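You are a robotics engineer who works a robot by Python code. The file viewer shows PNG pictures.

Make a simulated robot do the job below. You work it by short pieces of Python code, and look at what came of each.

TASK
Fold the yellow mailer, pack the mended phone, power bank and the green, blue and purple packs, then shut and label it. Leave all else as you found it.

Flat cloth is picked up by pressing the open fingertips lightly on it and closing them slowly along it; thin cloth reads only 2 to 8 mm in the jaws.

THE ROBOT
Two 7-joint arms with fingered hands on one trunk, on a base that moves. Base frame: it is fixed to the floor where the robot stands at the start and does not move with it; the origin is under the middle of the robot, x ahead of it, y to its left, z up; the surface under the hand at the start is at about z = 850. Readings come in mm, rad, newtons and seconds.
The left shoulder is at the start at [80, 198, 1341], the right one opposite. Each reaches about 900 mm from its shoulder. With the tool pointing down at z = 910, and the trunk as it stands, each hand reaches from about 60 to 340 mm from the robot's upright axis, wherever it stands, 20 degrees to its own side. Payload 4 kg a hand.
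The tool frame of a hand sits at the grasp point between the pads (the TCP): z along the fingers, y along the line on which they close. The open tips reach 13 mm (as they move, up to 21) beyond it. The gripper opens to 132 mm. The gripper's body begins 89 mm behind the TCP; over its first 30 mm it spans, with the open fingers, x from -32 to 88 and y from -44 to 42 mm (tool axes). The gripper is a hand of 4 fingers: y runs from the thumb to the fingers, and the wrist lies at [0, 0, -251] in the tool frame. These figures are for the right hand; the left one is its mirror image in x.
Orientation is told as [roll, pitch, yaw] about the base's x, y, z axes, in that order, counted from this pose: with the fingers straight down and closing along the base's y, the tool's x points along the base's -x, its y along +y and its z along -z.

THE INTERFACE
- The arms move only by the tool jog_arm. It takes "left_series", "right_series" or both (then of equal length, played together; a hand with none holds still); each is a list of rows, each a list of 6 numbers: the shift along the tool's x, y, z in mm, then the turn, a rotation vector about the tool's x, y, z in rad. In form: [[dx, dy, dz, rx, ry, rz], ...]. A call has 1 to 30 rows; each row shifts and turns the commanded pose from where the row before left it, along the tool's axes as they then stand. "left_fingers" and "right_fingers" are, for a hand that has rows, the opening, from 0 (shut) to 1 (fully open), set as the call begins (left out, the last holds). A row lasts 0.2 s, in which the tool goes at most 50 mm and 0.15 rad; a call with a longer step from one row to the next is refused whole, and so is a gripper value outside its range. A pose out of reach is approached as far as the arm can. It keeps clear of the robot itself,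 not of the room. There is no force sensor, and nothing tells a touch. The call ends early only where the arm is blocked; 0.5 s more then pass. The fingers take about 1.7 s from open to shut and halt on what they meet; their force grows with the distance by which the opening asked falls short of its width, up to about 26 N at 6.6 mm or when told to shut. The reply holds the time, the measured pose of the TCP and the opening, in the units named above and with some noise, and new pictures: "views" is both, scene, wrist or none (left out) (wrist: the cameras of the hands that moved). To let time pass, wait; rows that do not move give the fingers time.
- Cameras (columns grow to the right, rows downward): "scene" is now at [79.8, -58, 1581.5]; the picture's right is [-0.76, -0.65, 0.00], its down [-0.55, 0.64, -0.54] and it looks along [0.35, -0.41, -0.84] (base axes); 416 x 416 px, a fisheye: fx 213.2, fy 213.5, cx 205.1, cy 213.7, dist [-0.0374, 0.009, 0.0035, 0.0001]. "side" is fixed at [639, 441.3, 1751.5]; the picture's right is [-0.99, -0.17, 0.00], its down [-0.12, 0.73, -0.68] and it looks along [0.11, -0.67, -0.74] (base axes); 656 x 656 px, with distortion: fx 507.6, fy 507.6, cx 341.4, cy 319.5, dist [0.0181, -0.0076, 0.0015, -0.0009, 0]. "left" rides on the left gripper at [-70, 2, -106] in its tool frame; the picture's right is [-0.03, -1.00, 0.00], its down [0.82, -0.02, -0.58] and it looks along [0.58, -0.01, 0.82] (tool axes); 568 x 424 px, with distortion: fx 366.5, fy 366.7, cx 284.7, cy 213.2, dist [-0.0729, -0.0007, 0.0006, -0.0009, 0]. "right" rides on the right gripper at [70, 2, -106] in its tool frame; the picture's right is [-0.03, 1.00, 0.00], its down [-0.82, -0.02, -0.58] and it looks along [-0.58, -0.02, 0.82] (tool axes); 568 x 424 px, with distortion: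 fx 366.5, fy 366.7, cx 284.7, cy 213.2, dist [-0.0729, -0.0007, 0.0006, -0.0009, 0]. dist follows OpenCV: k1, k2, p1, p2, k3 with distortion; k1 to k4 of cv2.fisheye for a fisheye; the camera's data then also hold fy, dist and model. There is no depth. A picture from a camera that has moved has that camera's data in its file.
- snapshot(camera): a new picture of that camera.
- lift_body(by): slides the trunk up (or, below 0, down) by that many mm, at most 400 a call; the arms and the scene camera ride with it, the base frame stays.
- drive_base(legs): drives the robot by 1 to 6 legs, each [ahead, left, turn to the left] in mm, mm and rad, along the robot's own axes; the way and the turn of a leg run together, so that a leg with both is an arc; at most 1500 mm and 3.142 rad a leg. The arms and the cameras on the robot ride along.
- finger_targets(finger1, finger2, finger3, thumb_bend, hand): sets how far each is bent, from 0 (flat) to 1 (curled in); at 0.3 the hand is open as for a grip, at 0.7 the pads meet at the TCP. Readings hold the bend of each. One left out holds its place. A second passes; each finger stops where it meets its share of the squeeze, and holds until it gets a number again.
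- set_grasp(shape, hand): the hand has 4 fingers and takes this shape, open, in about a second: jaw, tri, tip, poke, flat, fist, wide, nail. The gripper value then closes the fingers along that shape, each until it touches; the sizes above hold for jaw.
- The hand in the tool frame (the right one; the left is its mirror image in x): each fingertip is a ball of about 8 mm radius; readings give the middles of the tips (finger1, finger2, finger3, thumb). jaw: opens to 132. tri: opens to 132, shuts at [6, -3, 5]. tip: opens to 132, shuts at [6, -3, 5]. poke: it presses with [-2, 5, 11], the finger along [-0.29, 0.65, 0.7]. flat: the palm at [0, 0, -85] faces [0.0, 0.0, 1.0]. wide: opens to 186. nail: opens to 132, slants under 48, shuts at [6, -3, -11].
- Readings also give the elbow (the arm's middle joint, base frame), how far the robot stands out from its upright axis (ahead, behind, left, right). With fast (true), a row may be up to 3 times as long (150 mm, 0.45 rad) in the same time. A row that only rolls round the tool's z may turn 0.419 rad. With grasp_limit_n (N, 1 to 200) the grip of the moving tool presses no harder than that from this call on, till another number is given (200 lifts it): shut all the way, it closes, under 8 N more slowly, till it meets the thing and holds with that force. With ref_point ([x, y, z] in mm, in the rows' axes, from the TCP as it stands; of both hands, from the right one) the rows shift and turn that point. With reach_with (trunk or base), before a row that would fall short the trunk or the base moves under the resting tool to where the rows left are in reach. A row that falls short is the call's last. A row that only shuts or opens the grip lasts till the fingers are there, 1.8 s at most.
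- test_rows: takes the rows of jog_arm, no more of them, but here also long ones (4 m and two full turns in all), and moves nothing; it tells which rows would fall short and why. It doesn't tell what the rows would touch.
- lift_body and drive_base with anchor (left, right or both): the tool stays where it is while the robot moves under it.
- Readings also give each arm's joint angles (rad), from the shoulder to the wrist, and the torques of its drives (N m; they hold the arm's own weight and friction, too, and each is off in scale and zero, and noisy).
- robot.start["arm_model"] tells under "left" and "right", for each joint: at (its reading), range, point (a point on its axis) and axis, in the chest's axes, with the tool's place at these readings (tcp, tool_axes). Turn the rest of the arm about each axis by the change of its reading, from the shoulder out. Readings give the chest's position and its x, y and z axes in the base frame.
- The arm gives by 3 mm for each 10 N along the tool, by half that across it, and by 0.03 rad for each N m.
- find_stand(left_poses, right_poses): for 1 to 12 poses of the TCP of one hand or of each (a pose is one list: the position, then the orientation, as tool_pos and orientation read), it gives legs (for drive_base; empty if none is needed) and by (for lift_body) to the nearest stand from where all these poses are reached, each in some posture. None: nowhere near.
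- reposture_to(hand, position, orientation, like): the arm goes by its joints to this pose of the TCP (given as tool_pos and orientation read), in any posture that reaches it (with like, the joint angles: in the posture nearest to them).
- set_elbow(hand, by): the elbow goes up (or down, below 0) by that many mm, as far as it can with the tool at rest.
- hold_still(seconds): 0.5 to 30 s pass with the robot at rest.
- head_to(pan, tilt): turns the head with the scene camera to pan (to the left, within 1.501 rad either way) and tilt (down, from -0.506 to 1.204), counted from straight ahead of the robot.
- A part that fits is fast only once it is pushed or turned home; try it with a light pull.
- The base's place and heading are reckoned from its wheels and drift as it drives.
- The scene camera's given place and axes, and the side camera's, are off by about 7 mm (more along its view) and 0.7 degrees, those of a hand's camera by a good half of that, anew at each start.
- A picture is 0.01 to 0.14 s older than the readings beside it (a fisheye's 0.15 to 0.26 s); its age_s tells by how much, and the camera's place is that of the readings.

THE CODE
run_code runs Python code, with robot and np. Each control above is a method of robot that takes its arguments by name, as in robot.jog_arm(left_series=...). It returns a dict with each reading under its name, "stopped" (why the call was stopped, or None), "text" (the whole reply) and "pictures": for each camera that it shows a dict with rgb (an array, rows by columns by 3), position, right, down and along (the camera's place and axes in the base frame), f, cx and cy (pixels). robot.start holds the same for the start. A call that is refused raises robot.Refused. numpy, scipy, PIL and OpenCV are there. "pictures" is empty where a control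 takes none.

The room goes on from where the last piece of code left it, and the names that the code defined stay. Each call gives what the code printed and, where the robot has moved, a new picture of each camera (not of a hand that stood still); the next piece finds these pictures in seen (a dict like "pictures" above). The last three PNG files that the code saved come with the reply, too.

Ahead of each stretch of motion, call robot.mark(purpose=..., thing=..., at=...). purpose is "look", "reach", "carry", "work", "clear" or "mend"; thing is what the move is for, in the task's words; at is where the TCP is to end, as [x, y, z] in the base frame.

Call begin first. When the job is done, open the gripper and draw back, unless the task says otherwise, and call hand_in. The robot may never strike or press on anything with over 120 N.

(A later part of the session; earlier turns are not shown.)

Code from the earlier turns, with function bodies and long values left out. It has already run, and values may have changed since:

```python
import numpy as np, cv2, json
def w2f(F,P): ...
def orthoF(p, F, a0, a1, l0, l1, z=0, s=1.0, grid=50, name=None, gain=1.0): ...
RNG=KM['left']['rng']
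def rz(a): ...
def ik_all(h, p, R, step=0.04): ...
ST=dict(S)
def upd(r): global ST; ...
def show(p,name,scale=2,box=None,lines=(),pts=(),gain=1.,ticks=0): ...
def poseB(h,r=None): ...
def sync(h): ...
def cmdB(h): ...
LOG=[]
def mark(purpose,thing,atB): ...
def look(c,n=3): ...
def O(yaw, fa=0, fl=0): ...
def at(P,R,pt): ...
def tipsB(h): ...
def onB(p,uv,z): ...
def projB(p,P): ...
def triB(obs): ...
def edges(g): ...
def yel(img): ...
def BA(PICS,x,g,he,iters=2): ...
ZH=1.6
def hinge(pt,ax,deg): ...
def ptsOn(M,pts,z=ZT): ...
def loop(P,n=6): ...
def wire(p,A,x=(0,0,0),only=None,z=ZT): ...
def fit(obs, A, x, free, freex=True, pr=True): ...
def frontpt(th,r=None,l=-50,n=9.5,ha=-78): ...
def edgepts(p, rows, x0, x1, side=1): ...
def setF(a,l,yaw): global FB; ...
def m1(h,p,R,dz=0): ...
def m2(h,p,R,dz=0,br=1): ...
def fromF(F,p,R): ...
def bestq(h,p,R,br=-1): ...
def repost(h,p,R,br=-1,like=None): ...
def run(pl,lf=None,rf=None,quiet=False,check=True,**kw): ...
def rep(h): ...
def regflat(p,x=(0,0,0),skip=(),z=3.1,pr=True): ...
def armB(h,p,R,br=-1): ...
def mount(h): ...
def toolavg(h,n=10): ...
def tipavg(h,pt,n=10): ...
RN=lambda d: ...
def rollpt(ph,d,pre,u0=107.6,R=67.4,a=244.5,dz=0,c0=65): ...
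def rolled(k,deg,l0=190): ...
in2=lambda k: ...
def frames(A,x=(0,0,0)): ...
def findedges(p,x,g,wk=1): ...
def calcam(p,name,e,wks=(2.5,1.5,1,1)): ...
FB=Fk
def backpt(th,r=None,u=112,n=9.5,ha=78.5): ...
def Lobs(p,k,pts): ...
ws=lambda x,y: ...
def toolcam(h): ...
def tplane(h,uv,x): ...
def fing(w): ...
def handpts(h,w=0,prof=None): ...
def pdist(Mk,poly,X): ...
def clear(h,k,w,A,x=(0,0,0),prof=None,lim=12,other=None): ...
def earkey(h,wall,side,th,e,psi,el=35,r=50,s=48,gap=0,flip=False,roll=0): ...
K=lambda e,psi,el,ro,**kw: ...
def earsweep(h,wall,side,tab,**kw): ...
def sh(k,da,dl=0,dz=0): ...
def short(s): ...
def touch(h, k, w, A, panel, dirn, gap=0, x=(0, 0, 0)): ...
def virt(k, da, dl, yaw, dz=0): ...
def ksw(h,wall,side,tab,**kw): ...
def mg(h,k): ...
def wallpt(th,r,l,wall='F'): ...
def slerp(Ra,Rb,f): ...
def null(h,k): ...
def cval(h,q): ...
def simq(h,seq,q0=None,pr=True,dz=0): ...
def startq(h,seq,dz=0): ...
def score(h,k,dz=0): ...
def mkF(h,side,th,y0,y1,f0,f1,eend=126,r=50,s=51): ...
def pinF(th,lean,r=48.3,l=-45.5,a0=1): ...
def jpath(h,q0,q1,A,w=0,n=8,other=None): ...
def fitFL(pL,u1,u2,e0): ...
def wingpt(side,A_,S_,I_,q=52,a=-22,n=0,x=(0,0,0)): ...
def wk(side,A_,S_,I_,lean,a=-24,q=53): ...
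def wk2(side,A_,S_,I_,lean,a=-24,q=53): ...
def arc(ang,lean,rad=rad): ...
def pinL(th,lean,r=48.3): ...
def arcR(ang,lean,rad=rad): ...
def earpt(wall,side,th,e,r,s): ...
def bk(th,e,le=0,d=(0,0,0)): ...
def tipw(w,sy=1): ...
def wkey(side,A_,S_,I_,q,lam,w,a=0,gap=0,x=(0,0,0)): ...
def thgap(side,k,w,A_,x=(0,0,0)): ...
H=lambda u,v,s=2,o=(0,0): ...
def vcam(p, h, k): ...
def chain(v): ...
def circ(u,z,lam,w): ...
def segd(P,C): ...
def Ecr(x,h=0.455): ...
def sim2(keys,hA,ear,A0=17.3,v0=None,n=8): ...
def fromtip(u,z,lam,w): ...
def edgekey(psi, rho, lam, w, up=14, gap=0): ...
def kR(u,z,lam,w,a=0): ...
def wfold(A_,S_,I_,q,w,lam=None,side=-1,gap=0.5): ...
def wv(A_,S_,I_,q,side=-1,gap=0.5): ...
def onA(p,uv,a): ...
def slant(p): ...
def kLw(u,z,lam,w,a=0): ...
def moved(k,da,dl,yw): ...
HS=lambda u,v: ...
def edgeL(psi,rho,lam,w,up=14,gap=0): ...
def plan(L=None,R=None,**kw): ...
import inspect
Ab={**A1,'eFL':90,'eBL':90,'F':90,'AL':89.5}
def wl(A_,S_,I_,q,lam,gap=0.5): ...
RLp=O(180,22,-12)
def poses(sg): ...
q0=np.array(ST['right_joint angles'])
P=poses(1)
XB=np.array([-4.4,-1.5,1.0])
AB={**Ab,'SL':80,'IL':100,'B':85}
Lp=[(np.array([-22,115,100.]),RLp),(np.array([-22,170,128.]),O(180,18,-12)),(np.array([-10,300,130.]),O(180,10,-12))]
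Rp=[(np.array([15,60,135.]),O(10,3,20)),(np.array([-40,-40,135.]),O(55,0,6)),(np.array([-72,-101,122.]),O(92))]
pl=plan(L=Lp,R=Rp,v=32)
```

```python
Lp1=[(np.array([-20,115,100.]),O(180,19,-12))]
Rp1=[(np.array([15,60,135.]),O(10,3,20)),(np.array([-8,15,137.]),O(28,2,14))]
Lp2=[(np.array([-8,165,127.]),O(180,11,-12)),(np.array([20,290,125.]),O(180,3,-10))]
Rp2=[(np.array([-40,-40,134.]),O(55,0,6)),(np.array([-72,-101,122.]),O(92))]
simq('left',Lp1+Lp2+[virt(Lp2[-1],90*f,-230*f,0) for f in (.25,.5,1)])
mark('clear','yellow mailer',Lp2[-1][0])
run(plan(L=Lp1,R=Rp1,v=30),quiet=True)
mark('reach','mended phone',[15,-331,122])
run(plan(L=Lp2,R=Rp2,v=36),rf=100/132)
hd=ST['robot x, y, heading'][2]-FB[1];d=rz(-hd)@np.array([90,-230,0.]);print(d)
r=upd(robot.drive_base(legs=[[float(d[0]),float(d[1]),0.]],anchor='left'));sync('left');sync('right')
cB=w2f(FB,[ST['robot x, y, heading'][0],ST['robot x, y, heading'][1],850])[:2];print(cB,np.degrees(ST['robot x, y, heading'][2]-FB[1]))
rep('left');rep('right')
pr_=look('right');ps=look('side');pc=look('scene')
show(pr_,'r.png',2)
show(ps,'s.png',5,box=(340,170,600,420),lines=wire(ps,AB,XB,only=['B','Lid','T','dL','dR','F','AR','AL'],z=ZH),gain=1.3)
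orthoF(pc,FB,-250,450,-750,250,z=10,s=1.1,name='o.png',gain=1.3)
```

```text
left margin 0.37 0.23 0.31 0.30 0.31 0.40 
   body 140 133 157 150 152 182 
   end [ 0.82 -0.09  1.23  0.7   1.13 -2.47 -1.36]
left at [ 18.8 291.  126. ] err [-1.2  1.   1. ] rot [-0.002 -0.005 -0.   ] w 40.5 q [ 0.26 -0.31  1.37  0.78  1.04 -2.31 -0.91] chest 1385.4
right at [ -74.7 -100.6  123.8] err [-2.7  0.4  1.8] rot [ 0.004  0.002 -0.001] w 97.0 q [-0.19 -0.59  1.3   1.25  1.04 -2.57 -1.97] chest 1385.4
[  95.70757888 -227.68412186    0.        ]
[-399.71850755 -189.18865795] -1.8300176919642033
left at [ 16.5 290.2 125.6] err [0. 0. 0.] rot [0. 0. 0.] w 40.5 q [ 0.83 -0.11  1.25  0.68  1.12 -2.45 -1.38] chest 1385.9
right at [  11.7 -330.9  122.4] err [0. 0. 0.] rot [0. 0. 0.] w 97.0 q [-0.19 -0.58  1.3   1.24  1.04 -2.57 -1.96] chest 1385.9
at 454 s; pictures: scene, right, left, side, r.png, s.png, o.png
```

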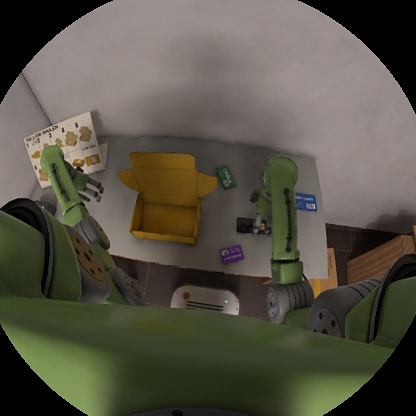

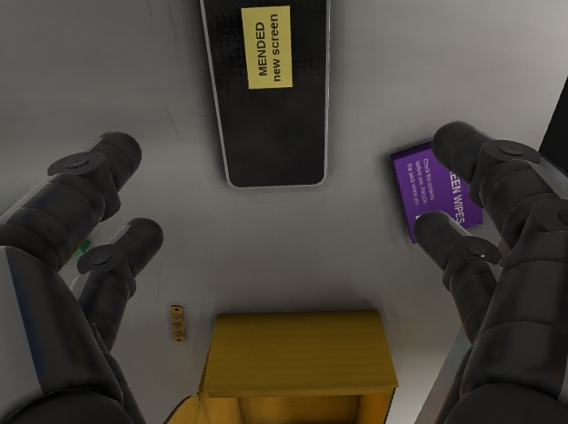

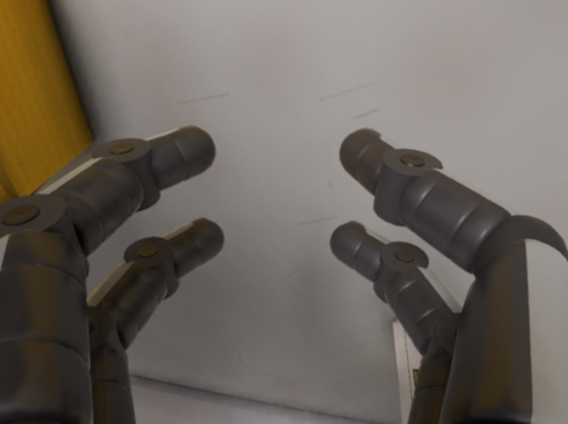

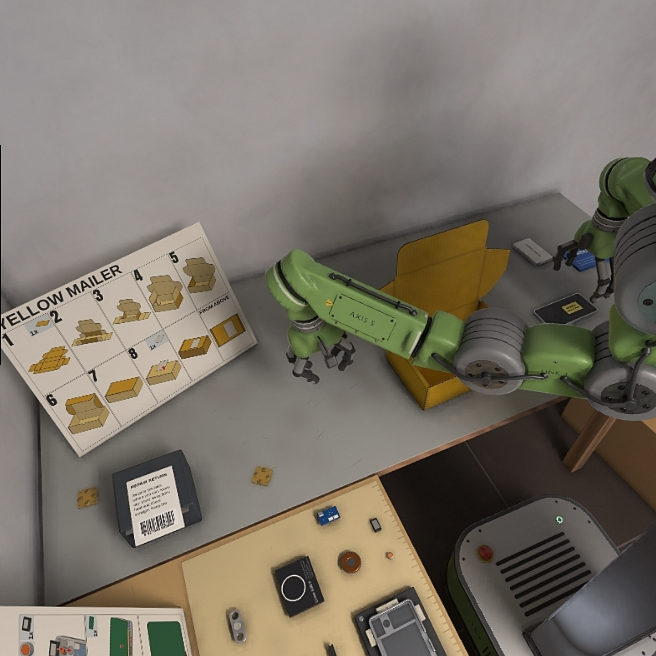

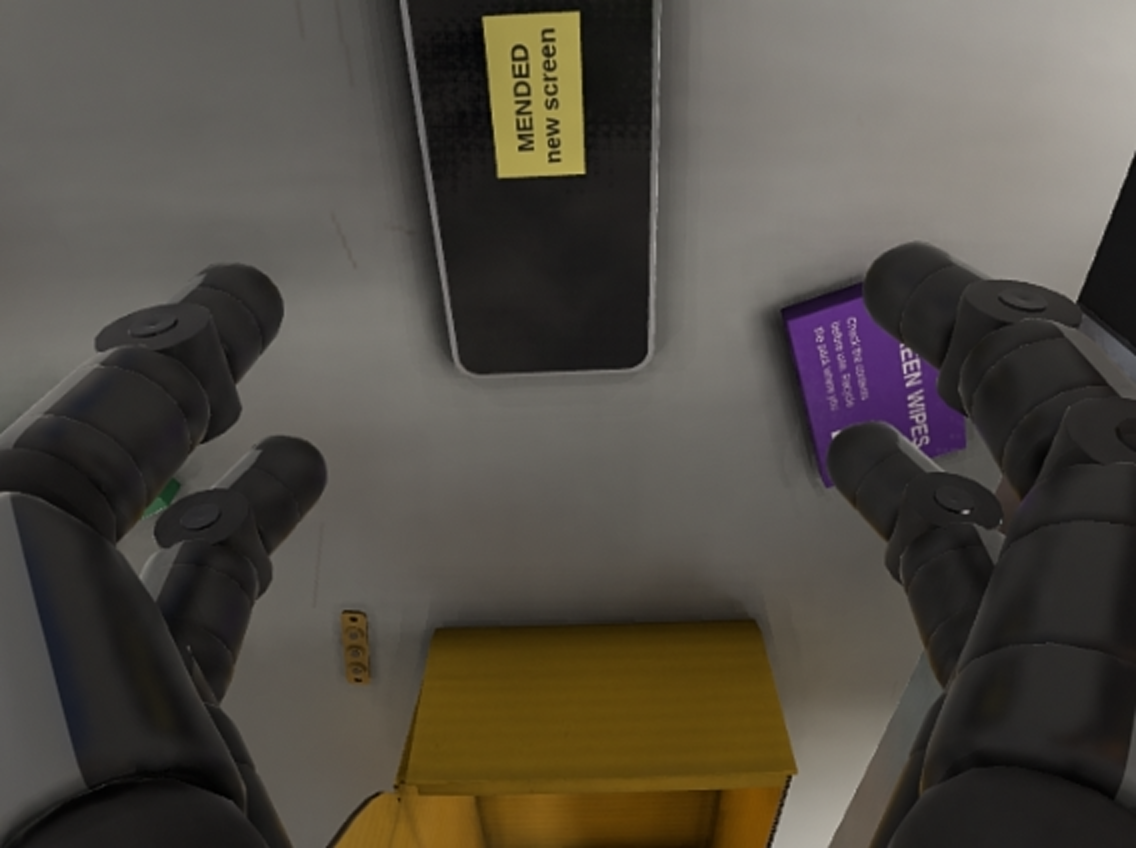

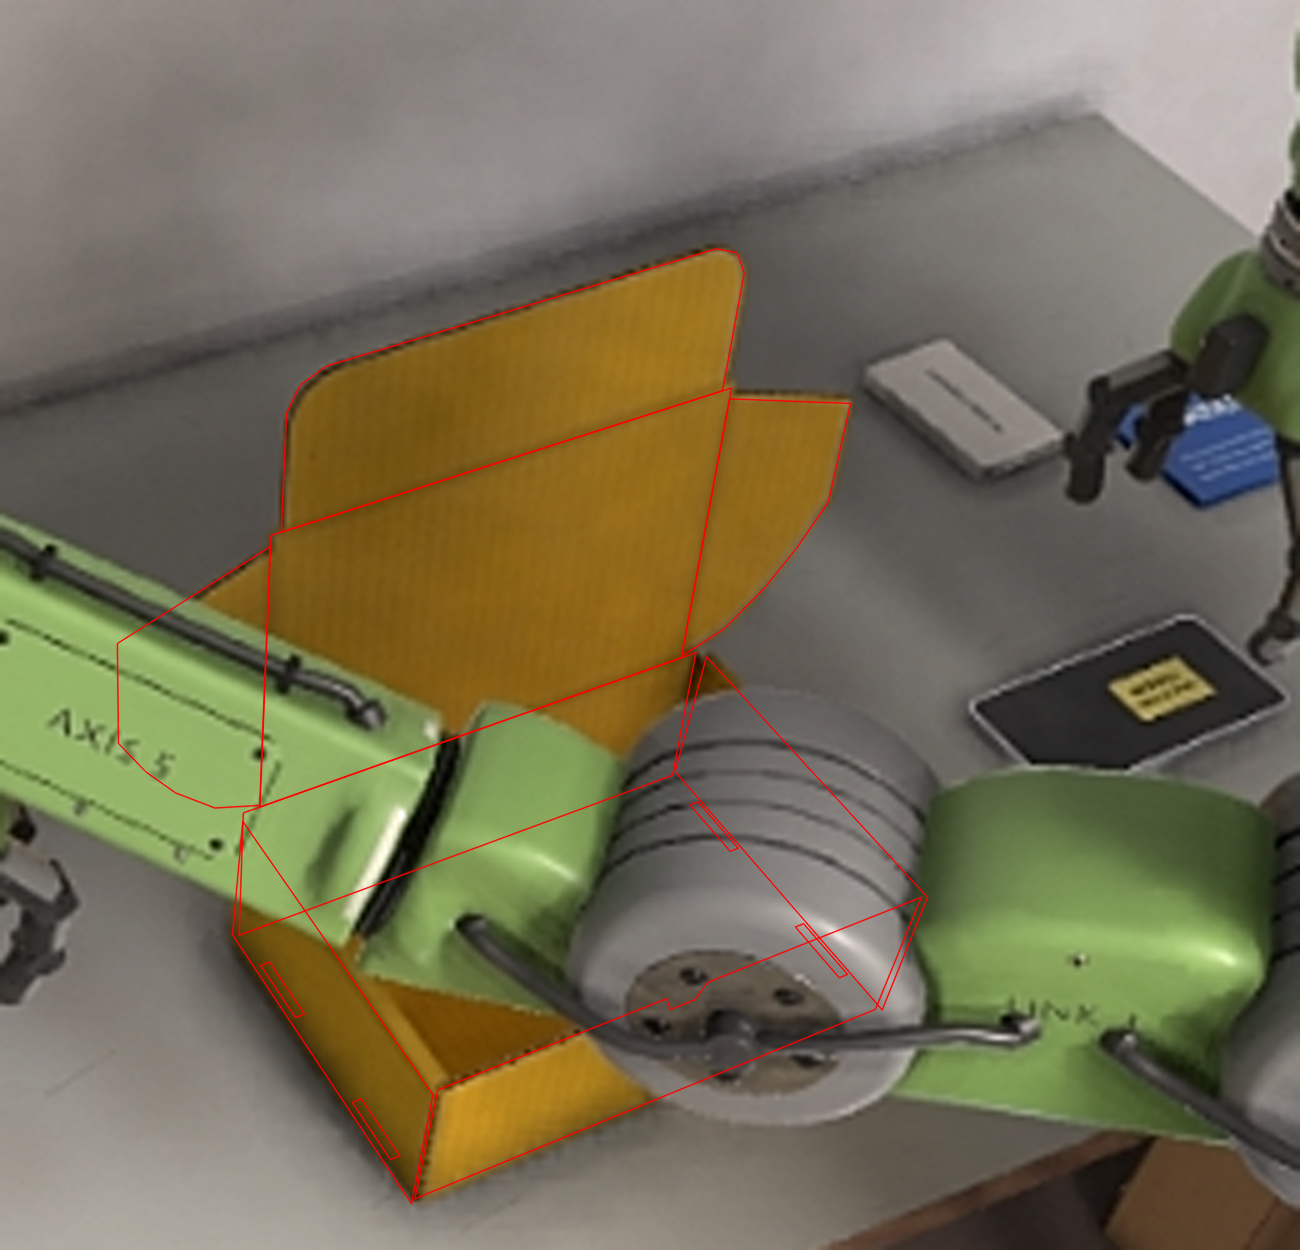

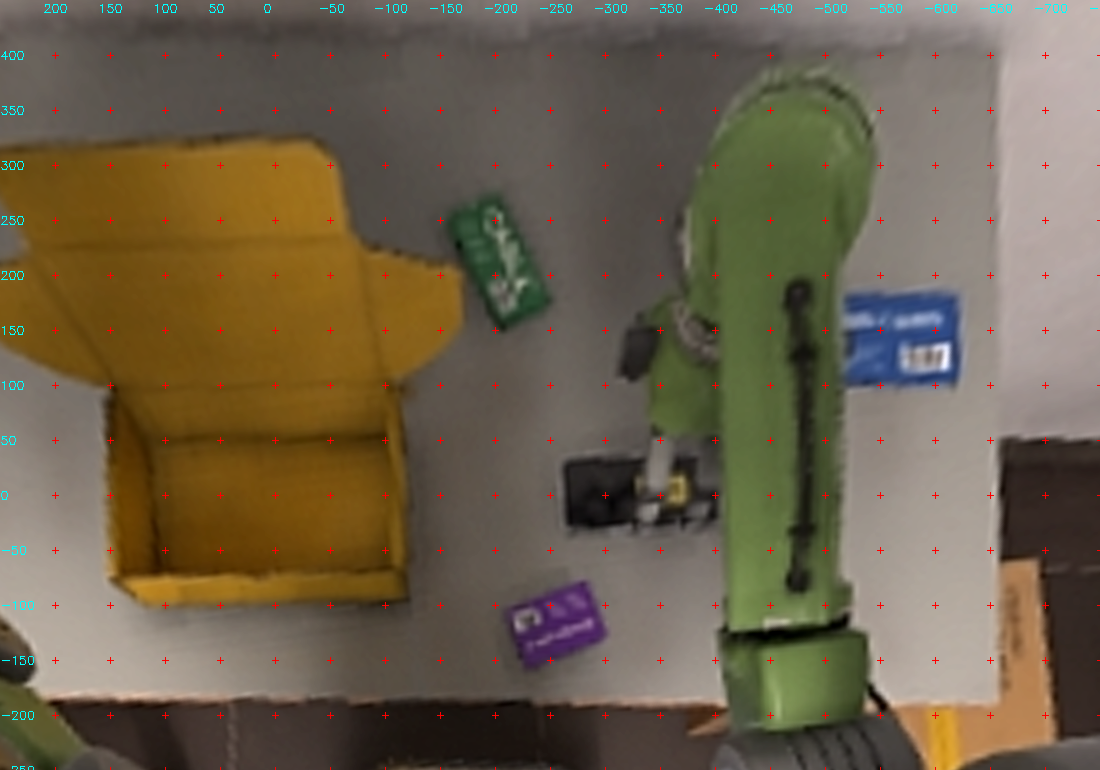

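```python
show(pr_,'r.png',5,box=(190,100,350,210),gain=1.6,ticks=10)
for uv in [(402,3),(455,355),(661,3),(654,350),(480,376),(630,372)]: print(uv,onB(pr_,H(*uv),8).round(1))
print('box')
for uv,z in [((435,629),0.5),((755,620),0.5),((398,780),80),((797,771),80)]: print(uv,onB(pr_,H(*uv),z).round(1))
print('purple')
for uv in [(784,320),(826,487),(965,447),(862,296)]: print(uv,onB(pr_,H(*uv),15).round(1))
print('purple foot',onB(pr_,H(781,309),0).round(1))
print('side: phone')
for uv in [(968,708),(1187,612),(1290,697)]: print(onB(ps,H(*uv,5,(340,170)),8).round(1))
print('side: bank')
for uv in [(864,372),(944,338),(1066,433),(984,466)]: print(onB(ps,H(*uv,5,(340,170)),14).round(1))
print('bank foot',onB(ps,H(984,480,5,(340,170)),0).round(1))
print('blue',[onB(ps,H(*uv,5,(340,170)),8).round(1) for uv in [(1116,428),(1202,498)]],onB(ps,H(1202,507,5,(340,170)),0).round(1))
show(ps,'s.png',12,box=(505,225,600,330),gain=1.4,ticks=10)
```

```text
(402, 3) [[  56.4 -385.     8. ]]
(455, 355) [[  51.2 -275.9    8. ]]
(661, 3) [[ -13.1 -384.8    8. ]]
(654, 350) [[ -17.8 -277.8    8. ]]
(480, 376) [[  43.1 -267.3    8. ]]
(630, 372) [[  -9.9 -268.9    8. ]]
box
(435, 629) [[  75.9 -120.8    0.5]]
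(755, 620) [[ -77.5 -126.6    0.5]]
(398, 780) [[  78.8 -126.5   80. ]]
(797, 771) [[ -77.5 -131.5   80. ]]
purple
(784, 320) [[ -59.1 -293.2   15. ]]
(826, 487) [[ -87.7 -221.6   15. ]]
(965, 447) [[-137.5 -240.8   15. ]]
(862, 296) [[ -83.3 -302.1   15. ]]
purple foot [[ -62.3 -289.8    0. ]]
side: phone
[[  49.3 -268.6    8. ]]
[[  59.7 -411.7    8. ]]
[[  -7.2 -416.1    8. ]]
side: bank
[[ 276.6 -374.8   14. ]]
[[ 283.5 -434.    14. ]]
[[ 190.4 -441.9   14. ]]
[[ 186.2 -384.5   14. ]]
bank foot [[ 188.6 -391.2    0. ]]
blue [array([[ 188. , -475.7,    8. ]]), array([[ 124.5, -478.4,    8. ]])] [[ 124.9 -482.3    0. ]]
at 454 s; pictures: r.png, s.png
```

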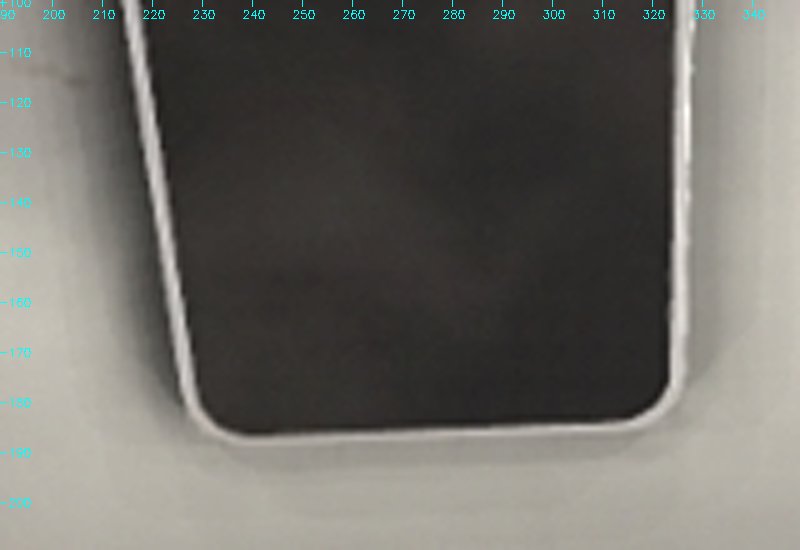

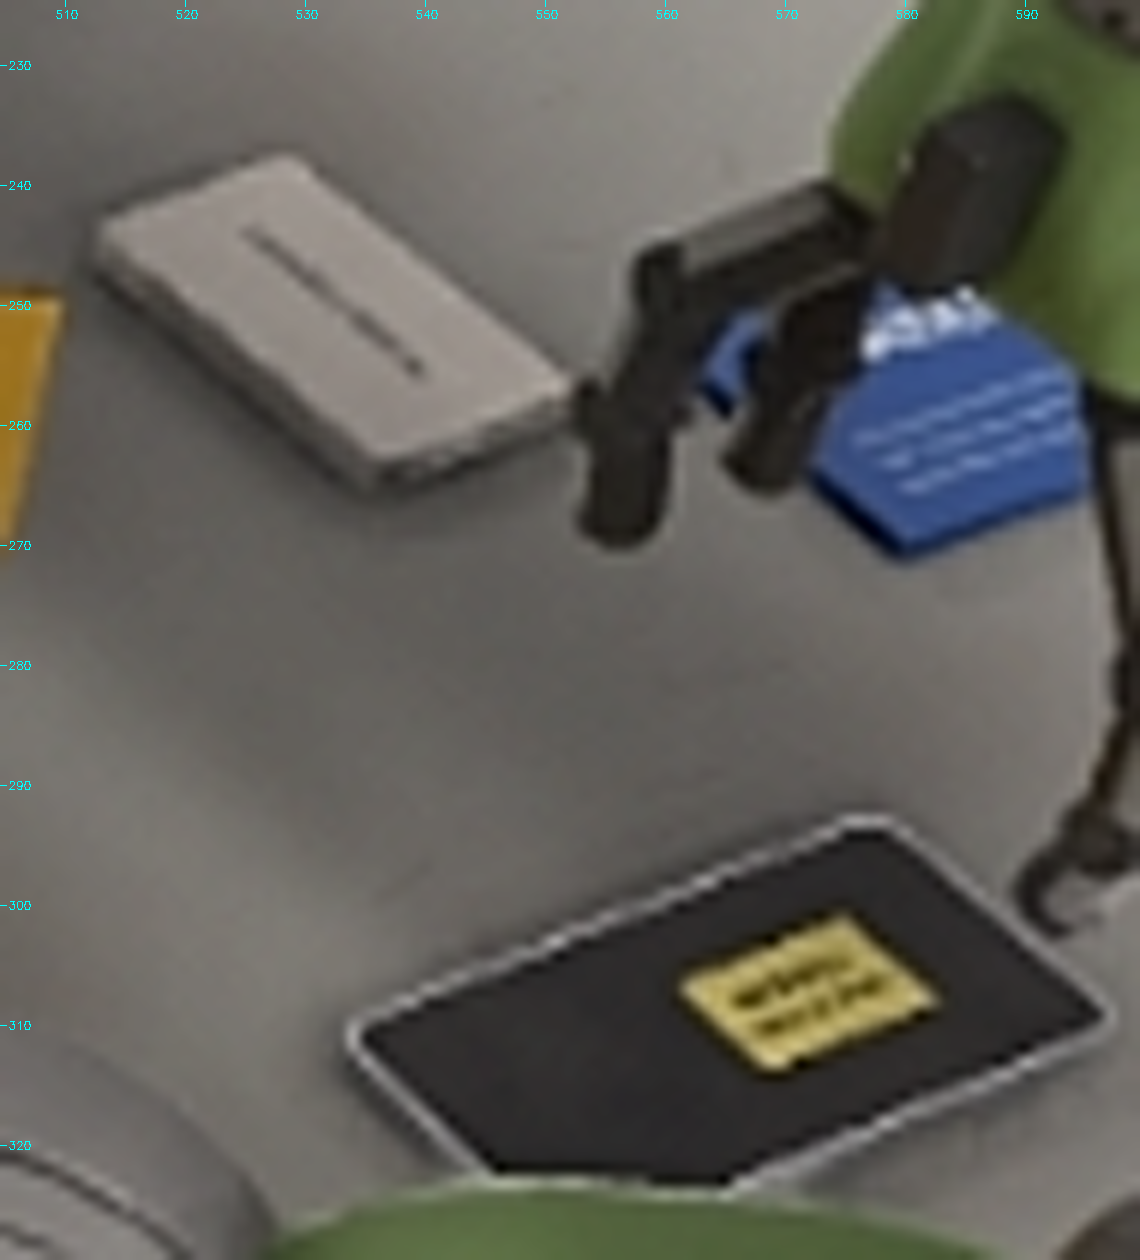

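```python
XB=np.array([-5,-4,2.0])
def errv(h): return poseB(h)[0]-cmdB(h)[0]
Rg=O(92.6);g=np.array([19.6,-341,13.2])
mark('reach','mended phone',g)
run(plan(R=[(g+[1.5,0,26],Rg)],v=30),rf=90/132)
e=errv('right');print(e)
run(plan(R=[(g-e,Rg)],v=9))
print(tipsB('right').round(1))
pr_=look('right');show(pr_,'r.png',2,gain=1.3)
```

```text
right at [  23.1 -341.7   39.4] err [ 2.  -0.7  0.2] rot [-0.     0.     0.001] w 87.7 q [-0.16 -0.44  0.96  1.28  0.82 -2.26 -2.24] chest 1385.3
[ 2.04295628 -0.68378053  0.2       ]
right at [  19.1 -341.6   13.7] err [ 1.5 -1.3  0.7] rot [-0.     0.     0.001] w 87.7 q [-0.16 -0.42  0.89  1.28  0.76 -2.17 -2.3 ] chest 1385.4
[[ -33.5 -362.1    8.3]
 [ -34.8 -326.     9.3]
 [  71.9 -320.7    9. ]
 [  72.6 -357.9    8.9]]
at 457 s; pictures: scene, right, side, r.png
```

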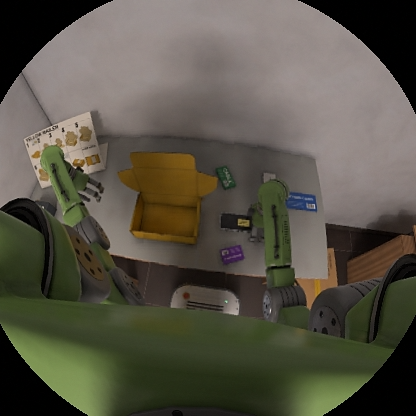

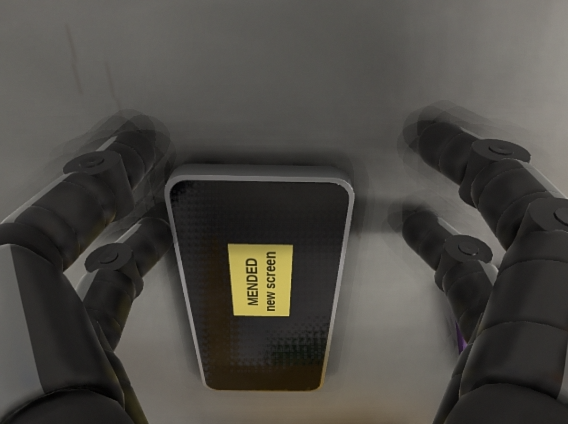

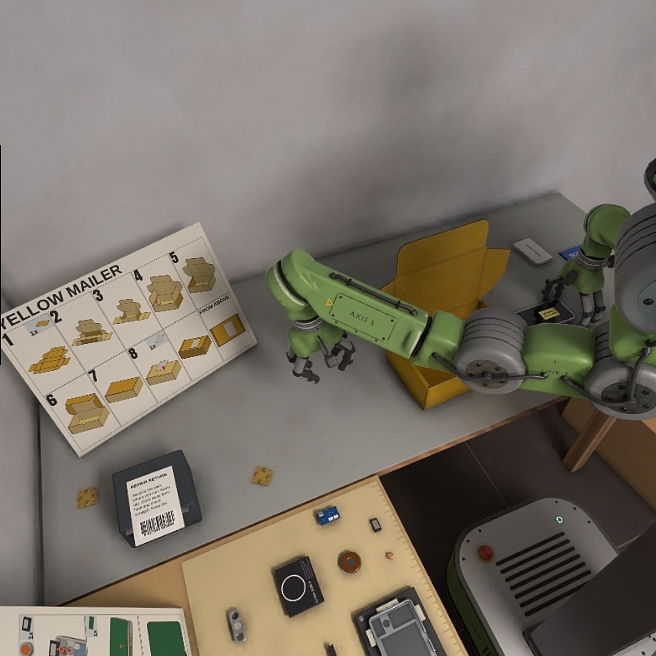

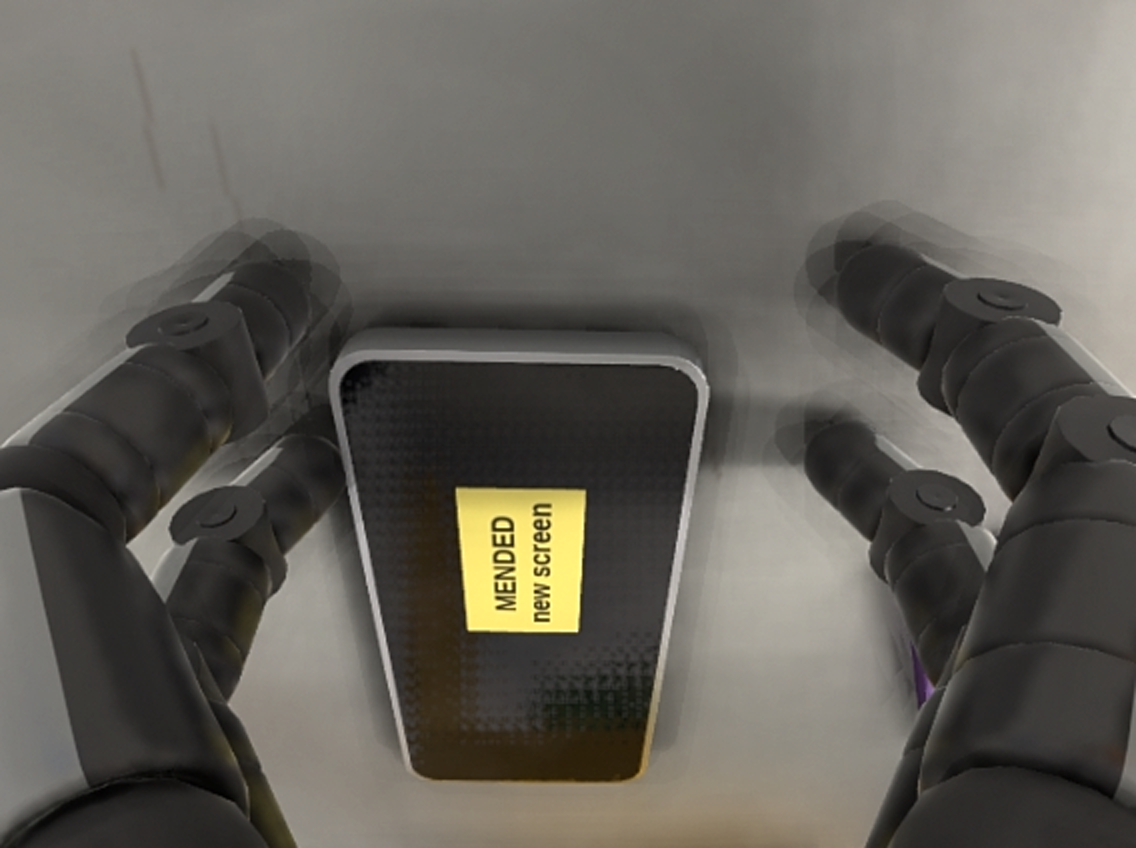

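```python
for uv in [(330,385),(408,765),(710,390),(647,765),(380,350),(660,354),(440,780),(620,782)]: print(uv,onB(pr_,H(*uv),8).round(1))
print('foot',onB(pr_,H(520,330),0).round(1))
ps=look('side');pc=look('scene')
show(ps,'s.png',8,box=(495,205,625,345),gain=1.4,ticks=10)
orthoF(pc,FB,-250,450,-750,250,z=10,s=1.1,name='o.png',gain=1.3)
for r in LOG[-2:]: print(r['time'],r['right_joint torques'],r['stopped'])
```

```text
(330, 385) [[  62.5 -339.7    8. ]]
(408, 765) [[  62.8 -208.4    8. ]]
(710, 390) [[  -8.2 -339.9    8. ]]
(647, 765) [[  -7.4 -210.     8. ]]
(380, 350) [[  52.2 -347.3    8. ]]
(660, 354) [[   1.8 -347.3    8. ]]
(440, 780) [[  54.1 -200.2    8. ]]
(620, 782) [[  -0.  -200.2    8. ]]
foot [[  27.4 -347.5    0. ]]
455.8 [0.28, 7.48, 10.52, 5.58, 0.14, -0.13, 0.13] None
457.1 [0.1, 6.7, 8.1, 3.43, 0.54, 0.24, 0.1] None
at 457 s; pictures: s.png, o.png
```

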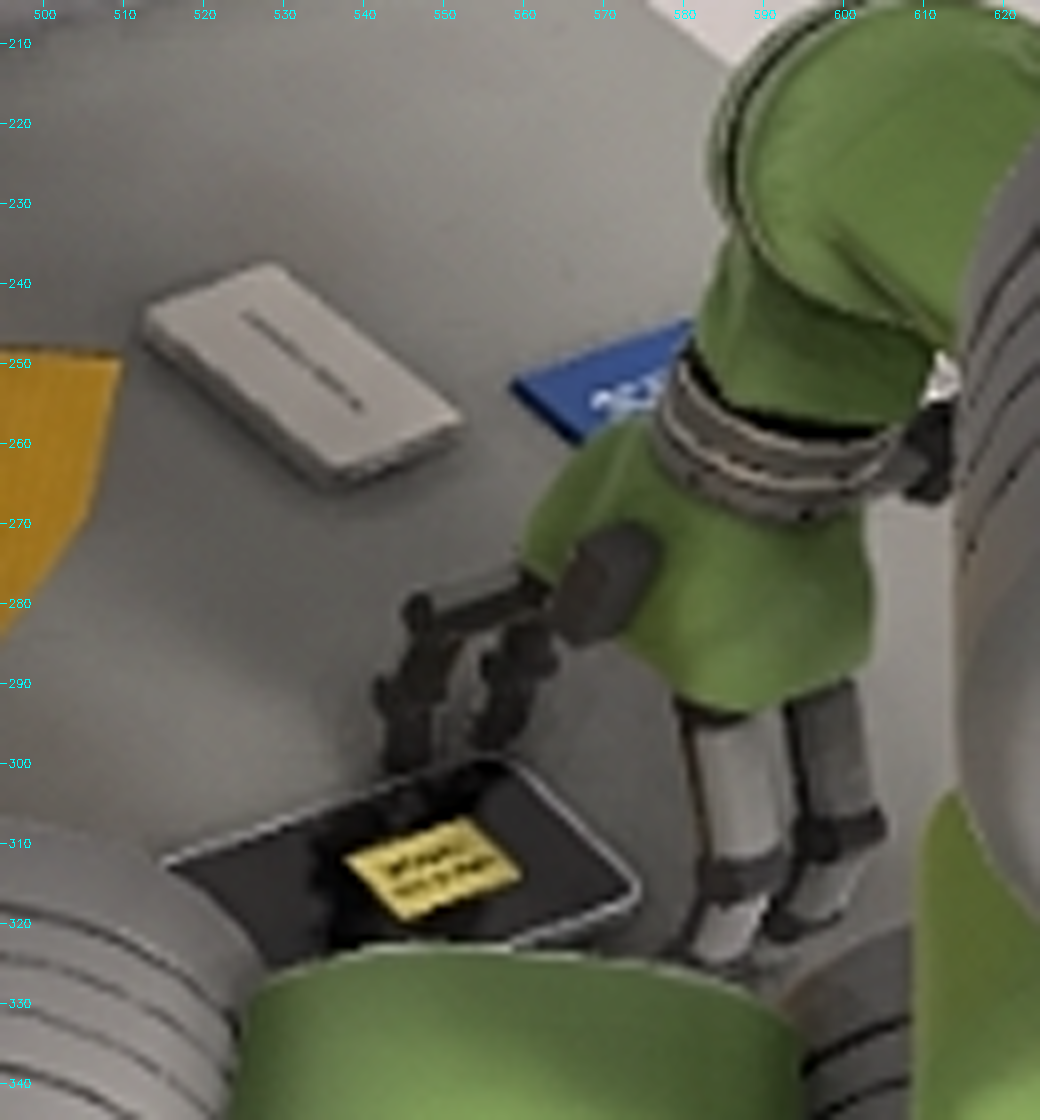

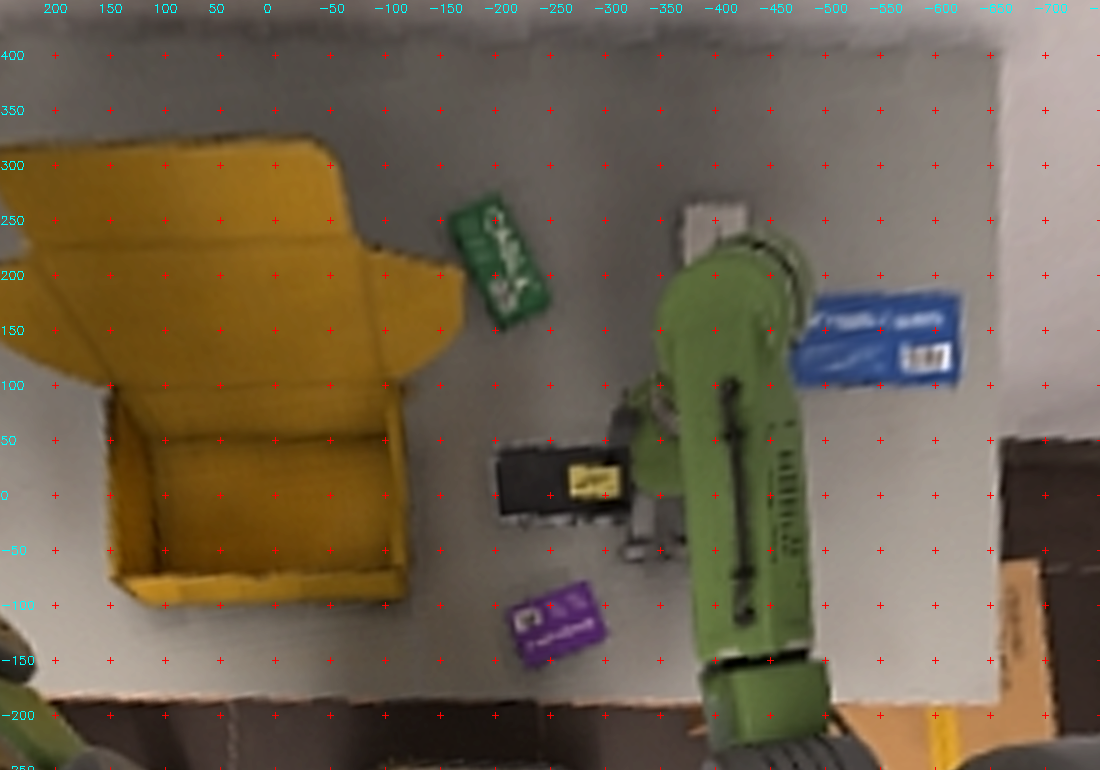

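```python
Rg=O(89.8);g=np.array([27.4,-273.8,13.0])
e=errv('right');c=cmdB('right')[0]
mark('mend','mended phone',g)
run(plan(R=[(c+[7,6,8],O(92)),(g-e+[0,-12,9],Rg),(g-e,Rg)],v=20))
print(tipsB('right').round(1))
pr_=look('right');show(pr_,'r.png',2,gain=1.3)
```

```text
right at [  29.  -275.5   14.6] err [ 3.1 -3.   2.3] rot [0.001 0.003 0.002] w 89.9 q [-0.34 -0.34  0.9   1.17  0.74 -2.14 -2.09] chest 1386.6
[[ -24.6 -293.4    9.3]
 [ -24.1 -257.3   10.4]
 [  81.9 -258.3    8.9]
 [  81.6 -294.4    9.6]]
at 459 s; pictures: scene, right, side, r.png
```

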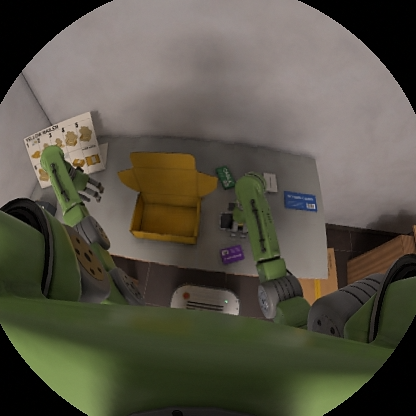

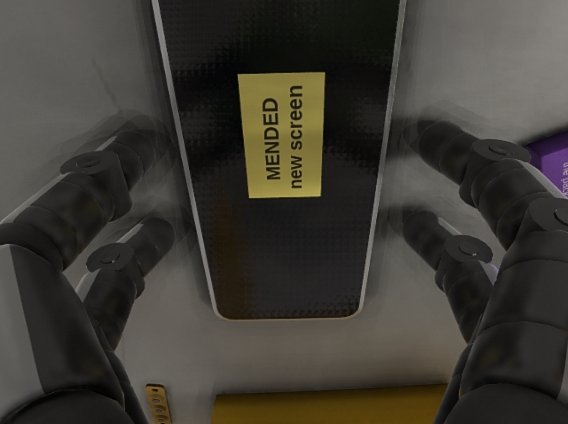

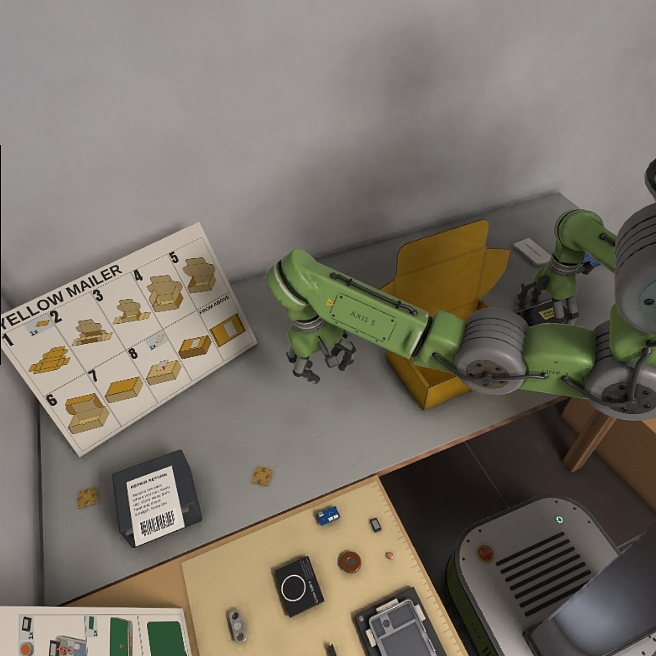

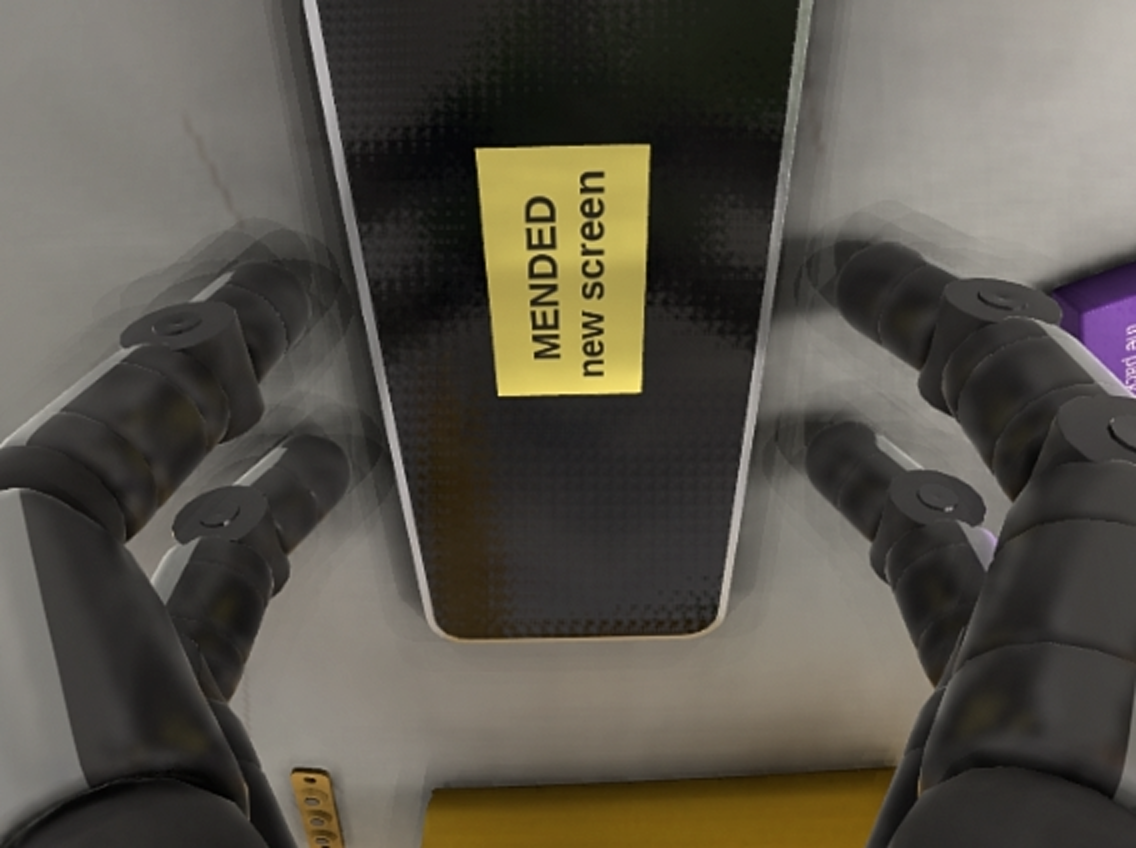

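```python
c,C=cmdB('right');k=(c+[-0.8,0.5,-1.2],C)
mark('reach','mended phone',k[0])
run({'right':[k]*4},rf=0,grasp_limit_n=16)
print(tipsB('right').round(1),ST['right_fingertips'])
pr0=look('right')
mark('carry','mended phone',[-5,-4,16])
run(plan(R=[(k[0]+[0,0,30],C)],v=12))
print(ST['right_fingertips'])
pr_=look('right');show(pr0,'r0.png',1.5,gain=1.3);show(pr_,'r.png',1.5,gain=1.3)
```

```text
right at [  28.7 -272.7   14. ] err [ 3.6 -0.7  2.9] rot [ 0.005  0.002 -0.   ] w 74.8 q [-0.34 -0.34  0.9   1.17  0.75 -2.14 -2.08] chest 1384.7
[[ -17.5 -290.3    9.3]
 [ -16.5 -253.9    9.5]
 [  74.7 -254.5    9. ]
 [  72.5 -290.7    8.3]] [[17.8, 46.1, 4.7], [-18.6, 45.3, 4.7], [-18.4, -45.9, 5.0], [17.8, -43.9, 5.5]]
right at [  26.3 -272.4   39.9] err [ 1.2 -0.4 -1.2] rot [ 0.003  0.002 -0.   ] w 38.1 q [-0.34 -0.38  0.98  1.19  0.8  -2.24 -2.02] chest 1384.8
[[17.7, 25.3, 4.9], [-17.9, 24.7, 4.5], [-16.9, -26.7, 5.6], [18.0, -27.8, 5.2]]
at 461 s; pictures: scene, right, side, r0.png, r.png
```

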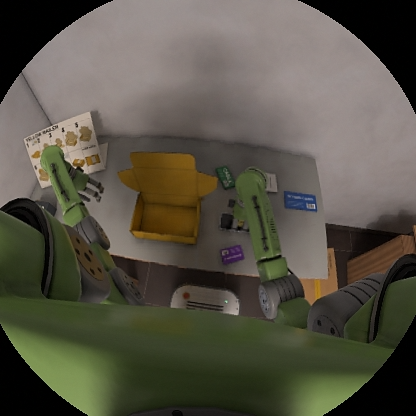

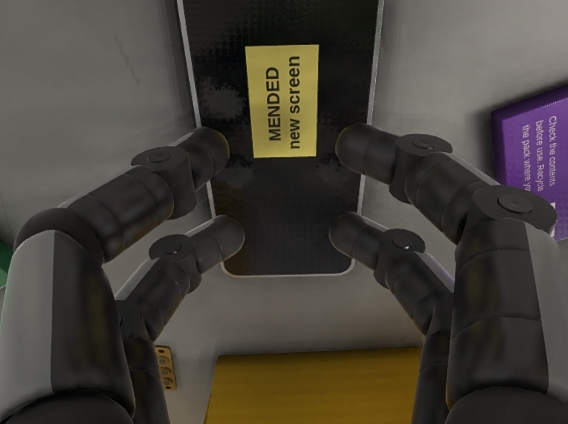

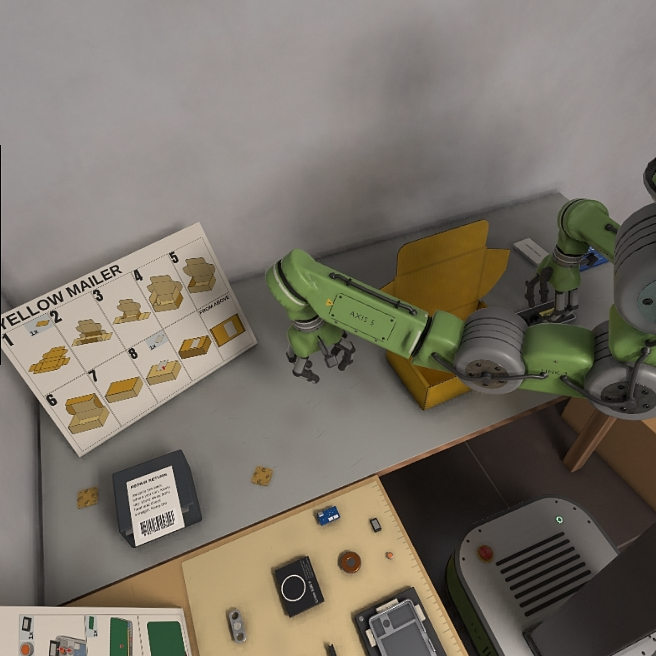

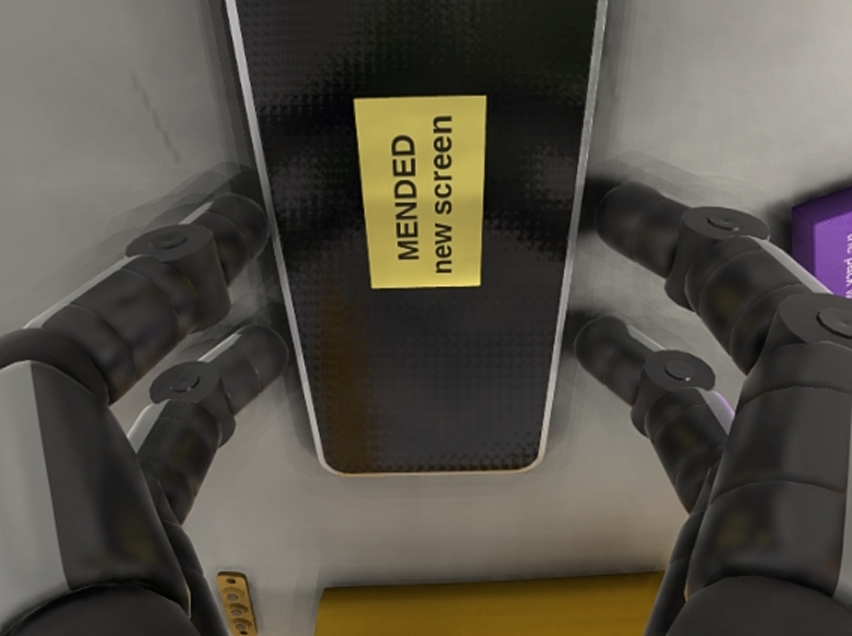

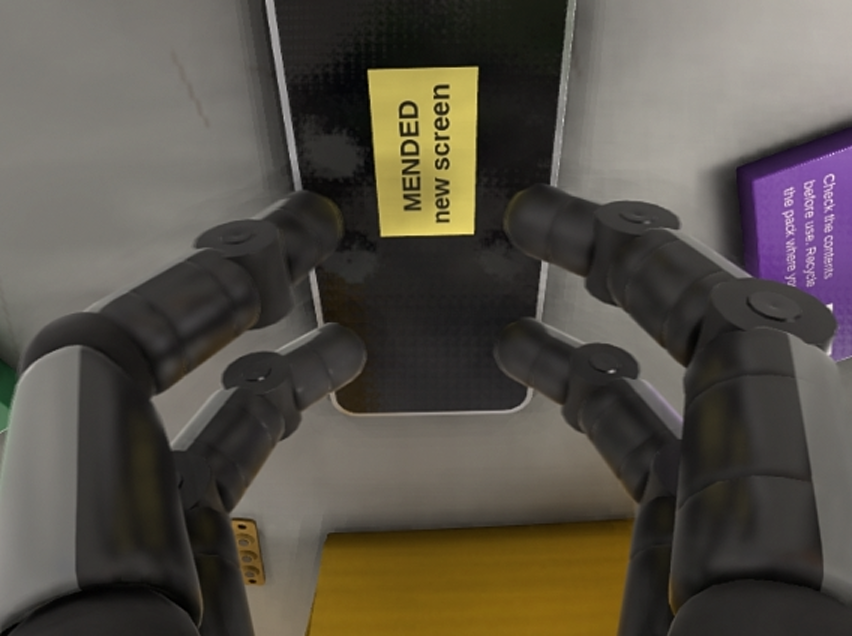

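```python
Rg=O(89.8);g=np.array([27.4,-273.8,15.0]);e=np.array([1.8,-0.6,0.5])
mark('mend','mended phone',g)
c,C=cmdB('right')
pl=plan(R=[(g-e,Rg)],v=6);pl['right']=[(c+[0,0,-1],C),(c+[0,0,-2],C)]+pl['right'][1:]
run(pl,rf=84/132,grasp_limit_n=200)
print(tipsB('right').round(1),ST['right_joint torques'])
pr_=look('right');show(pr_,'r.png',1.5,gain=1.3)
```

```text
right at [  27.  -274.6   13.4] err [ 1.4 -1.4 -1.1] rot [ 0.003  0.004 -0.   ] w 81.9 q [-0.34 -0.35  0.91  1.18  0.75 -2.15 -2.08] chest 1384.9
[[ -23.4 -292.8    7.8]
 [ -23.2 -256.5    8.9]
 [  77.2 -256.3    8.1]
 [  77.  -292.2    8.1]] [0.79, 9.03, 10.32, 5.06, 0.09, 0.01, 0.03]
at 463 s; pictures: scene, right, side, r.png
```

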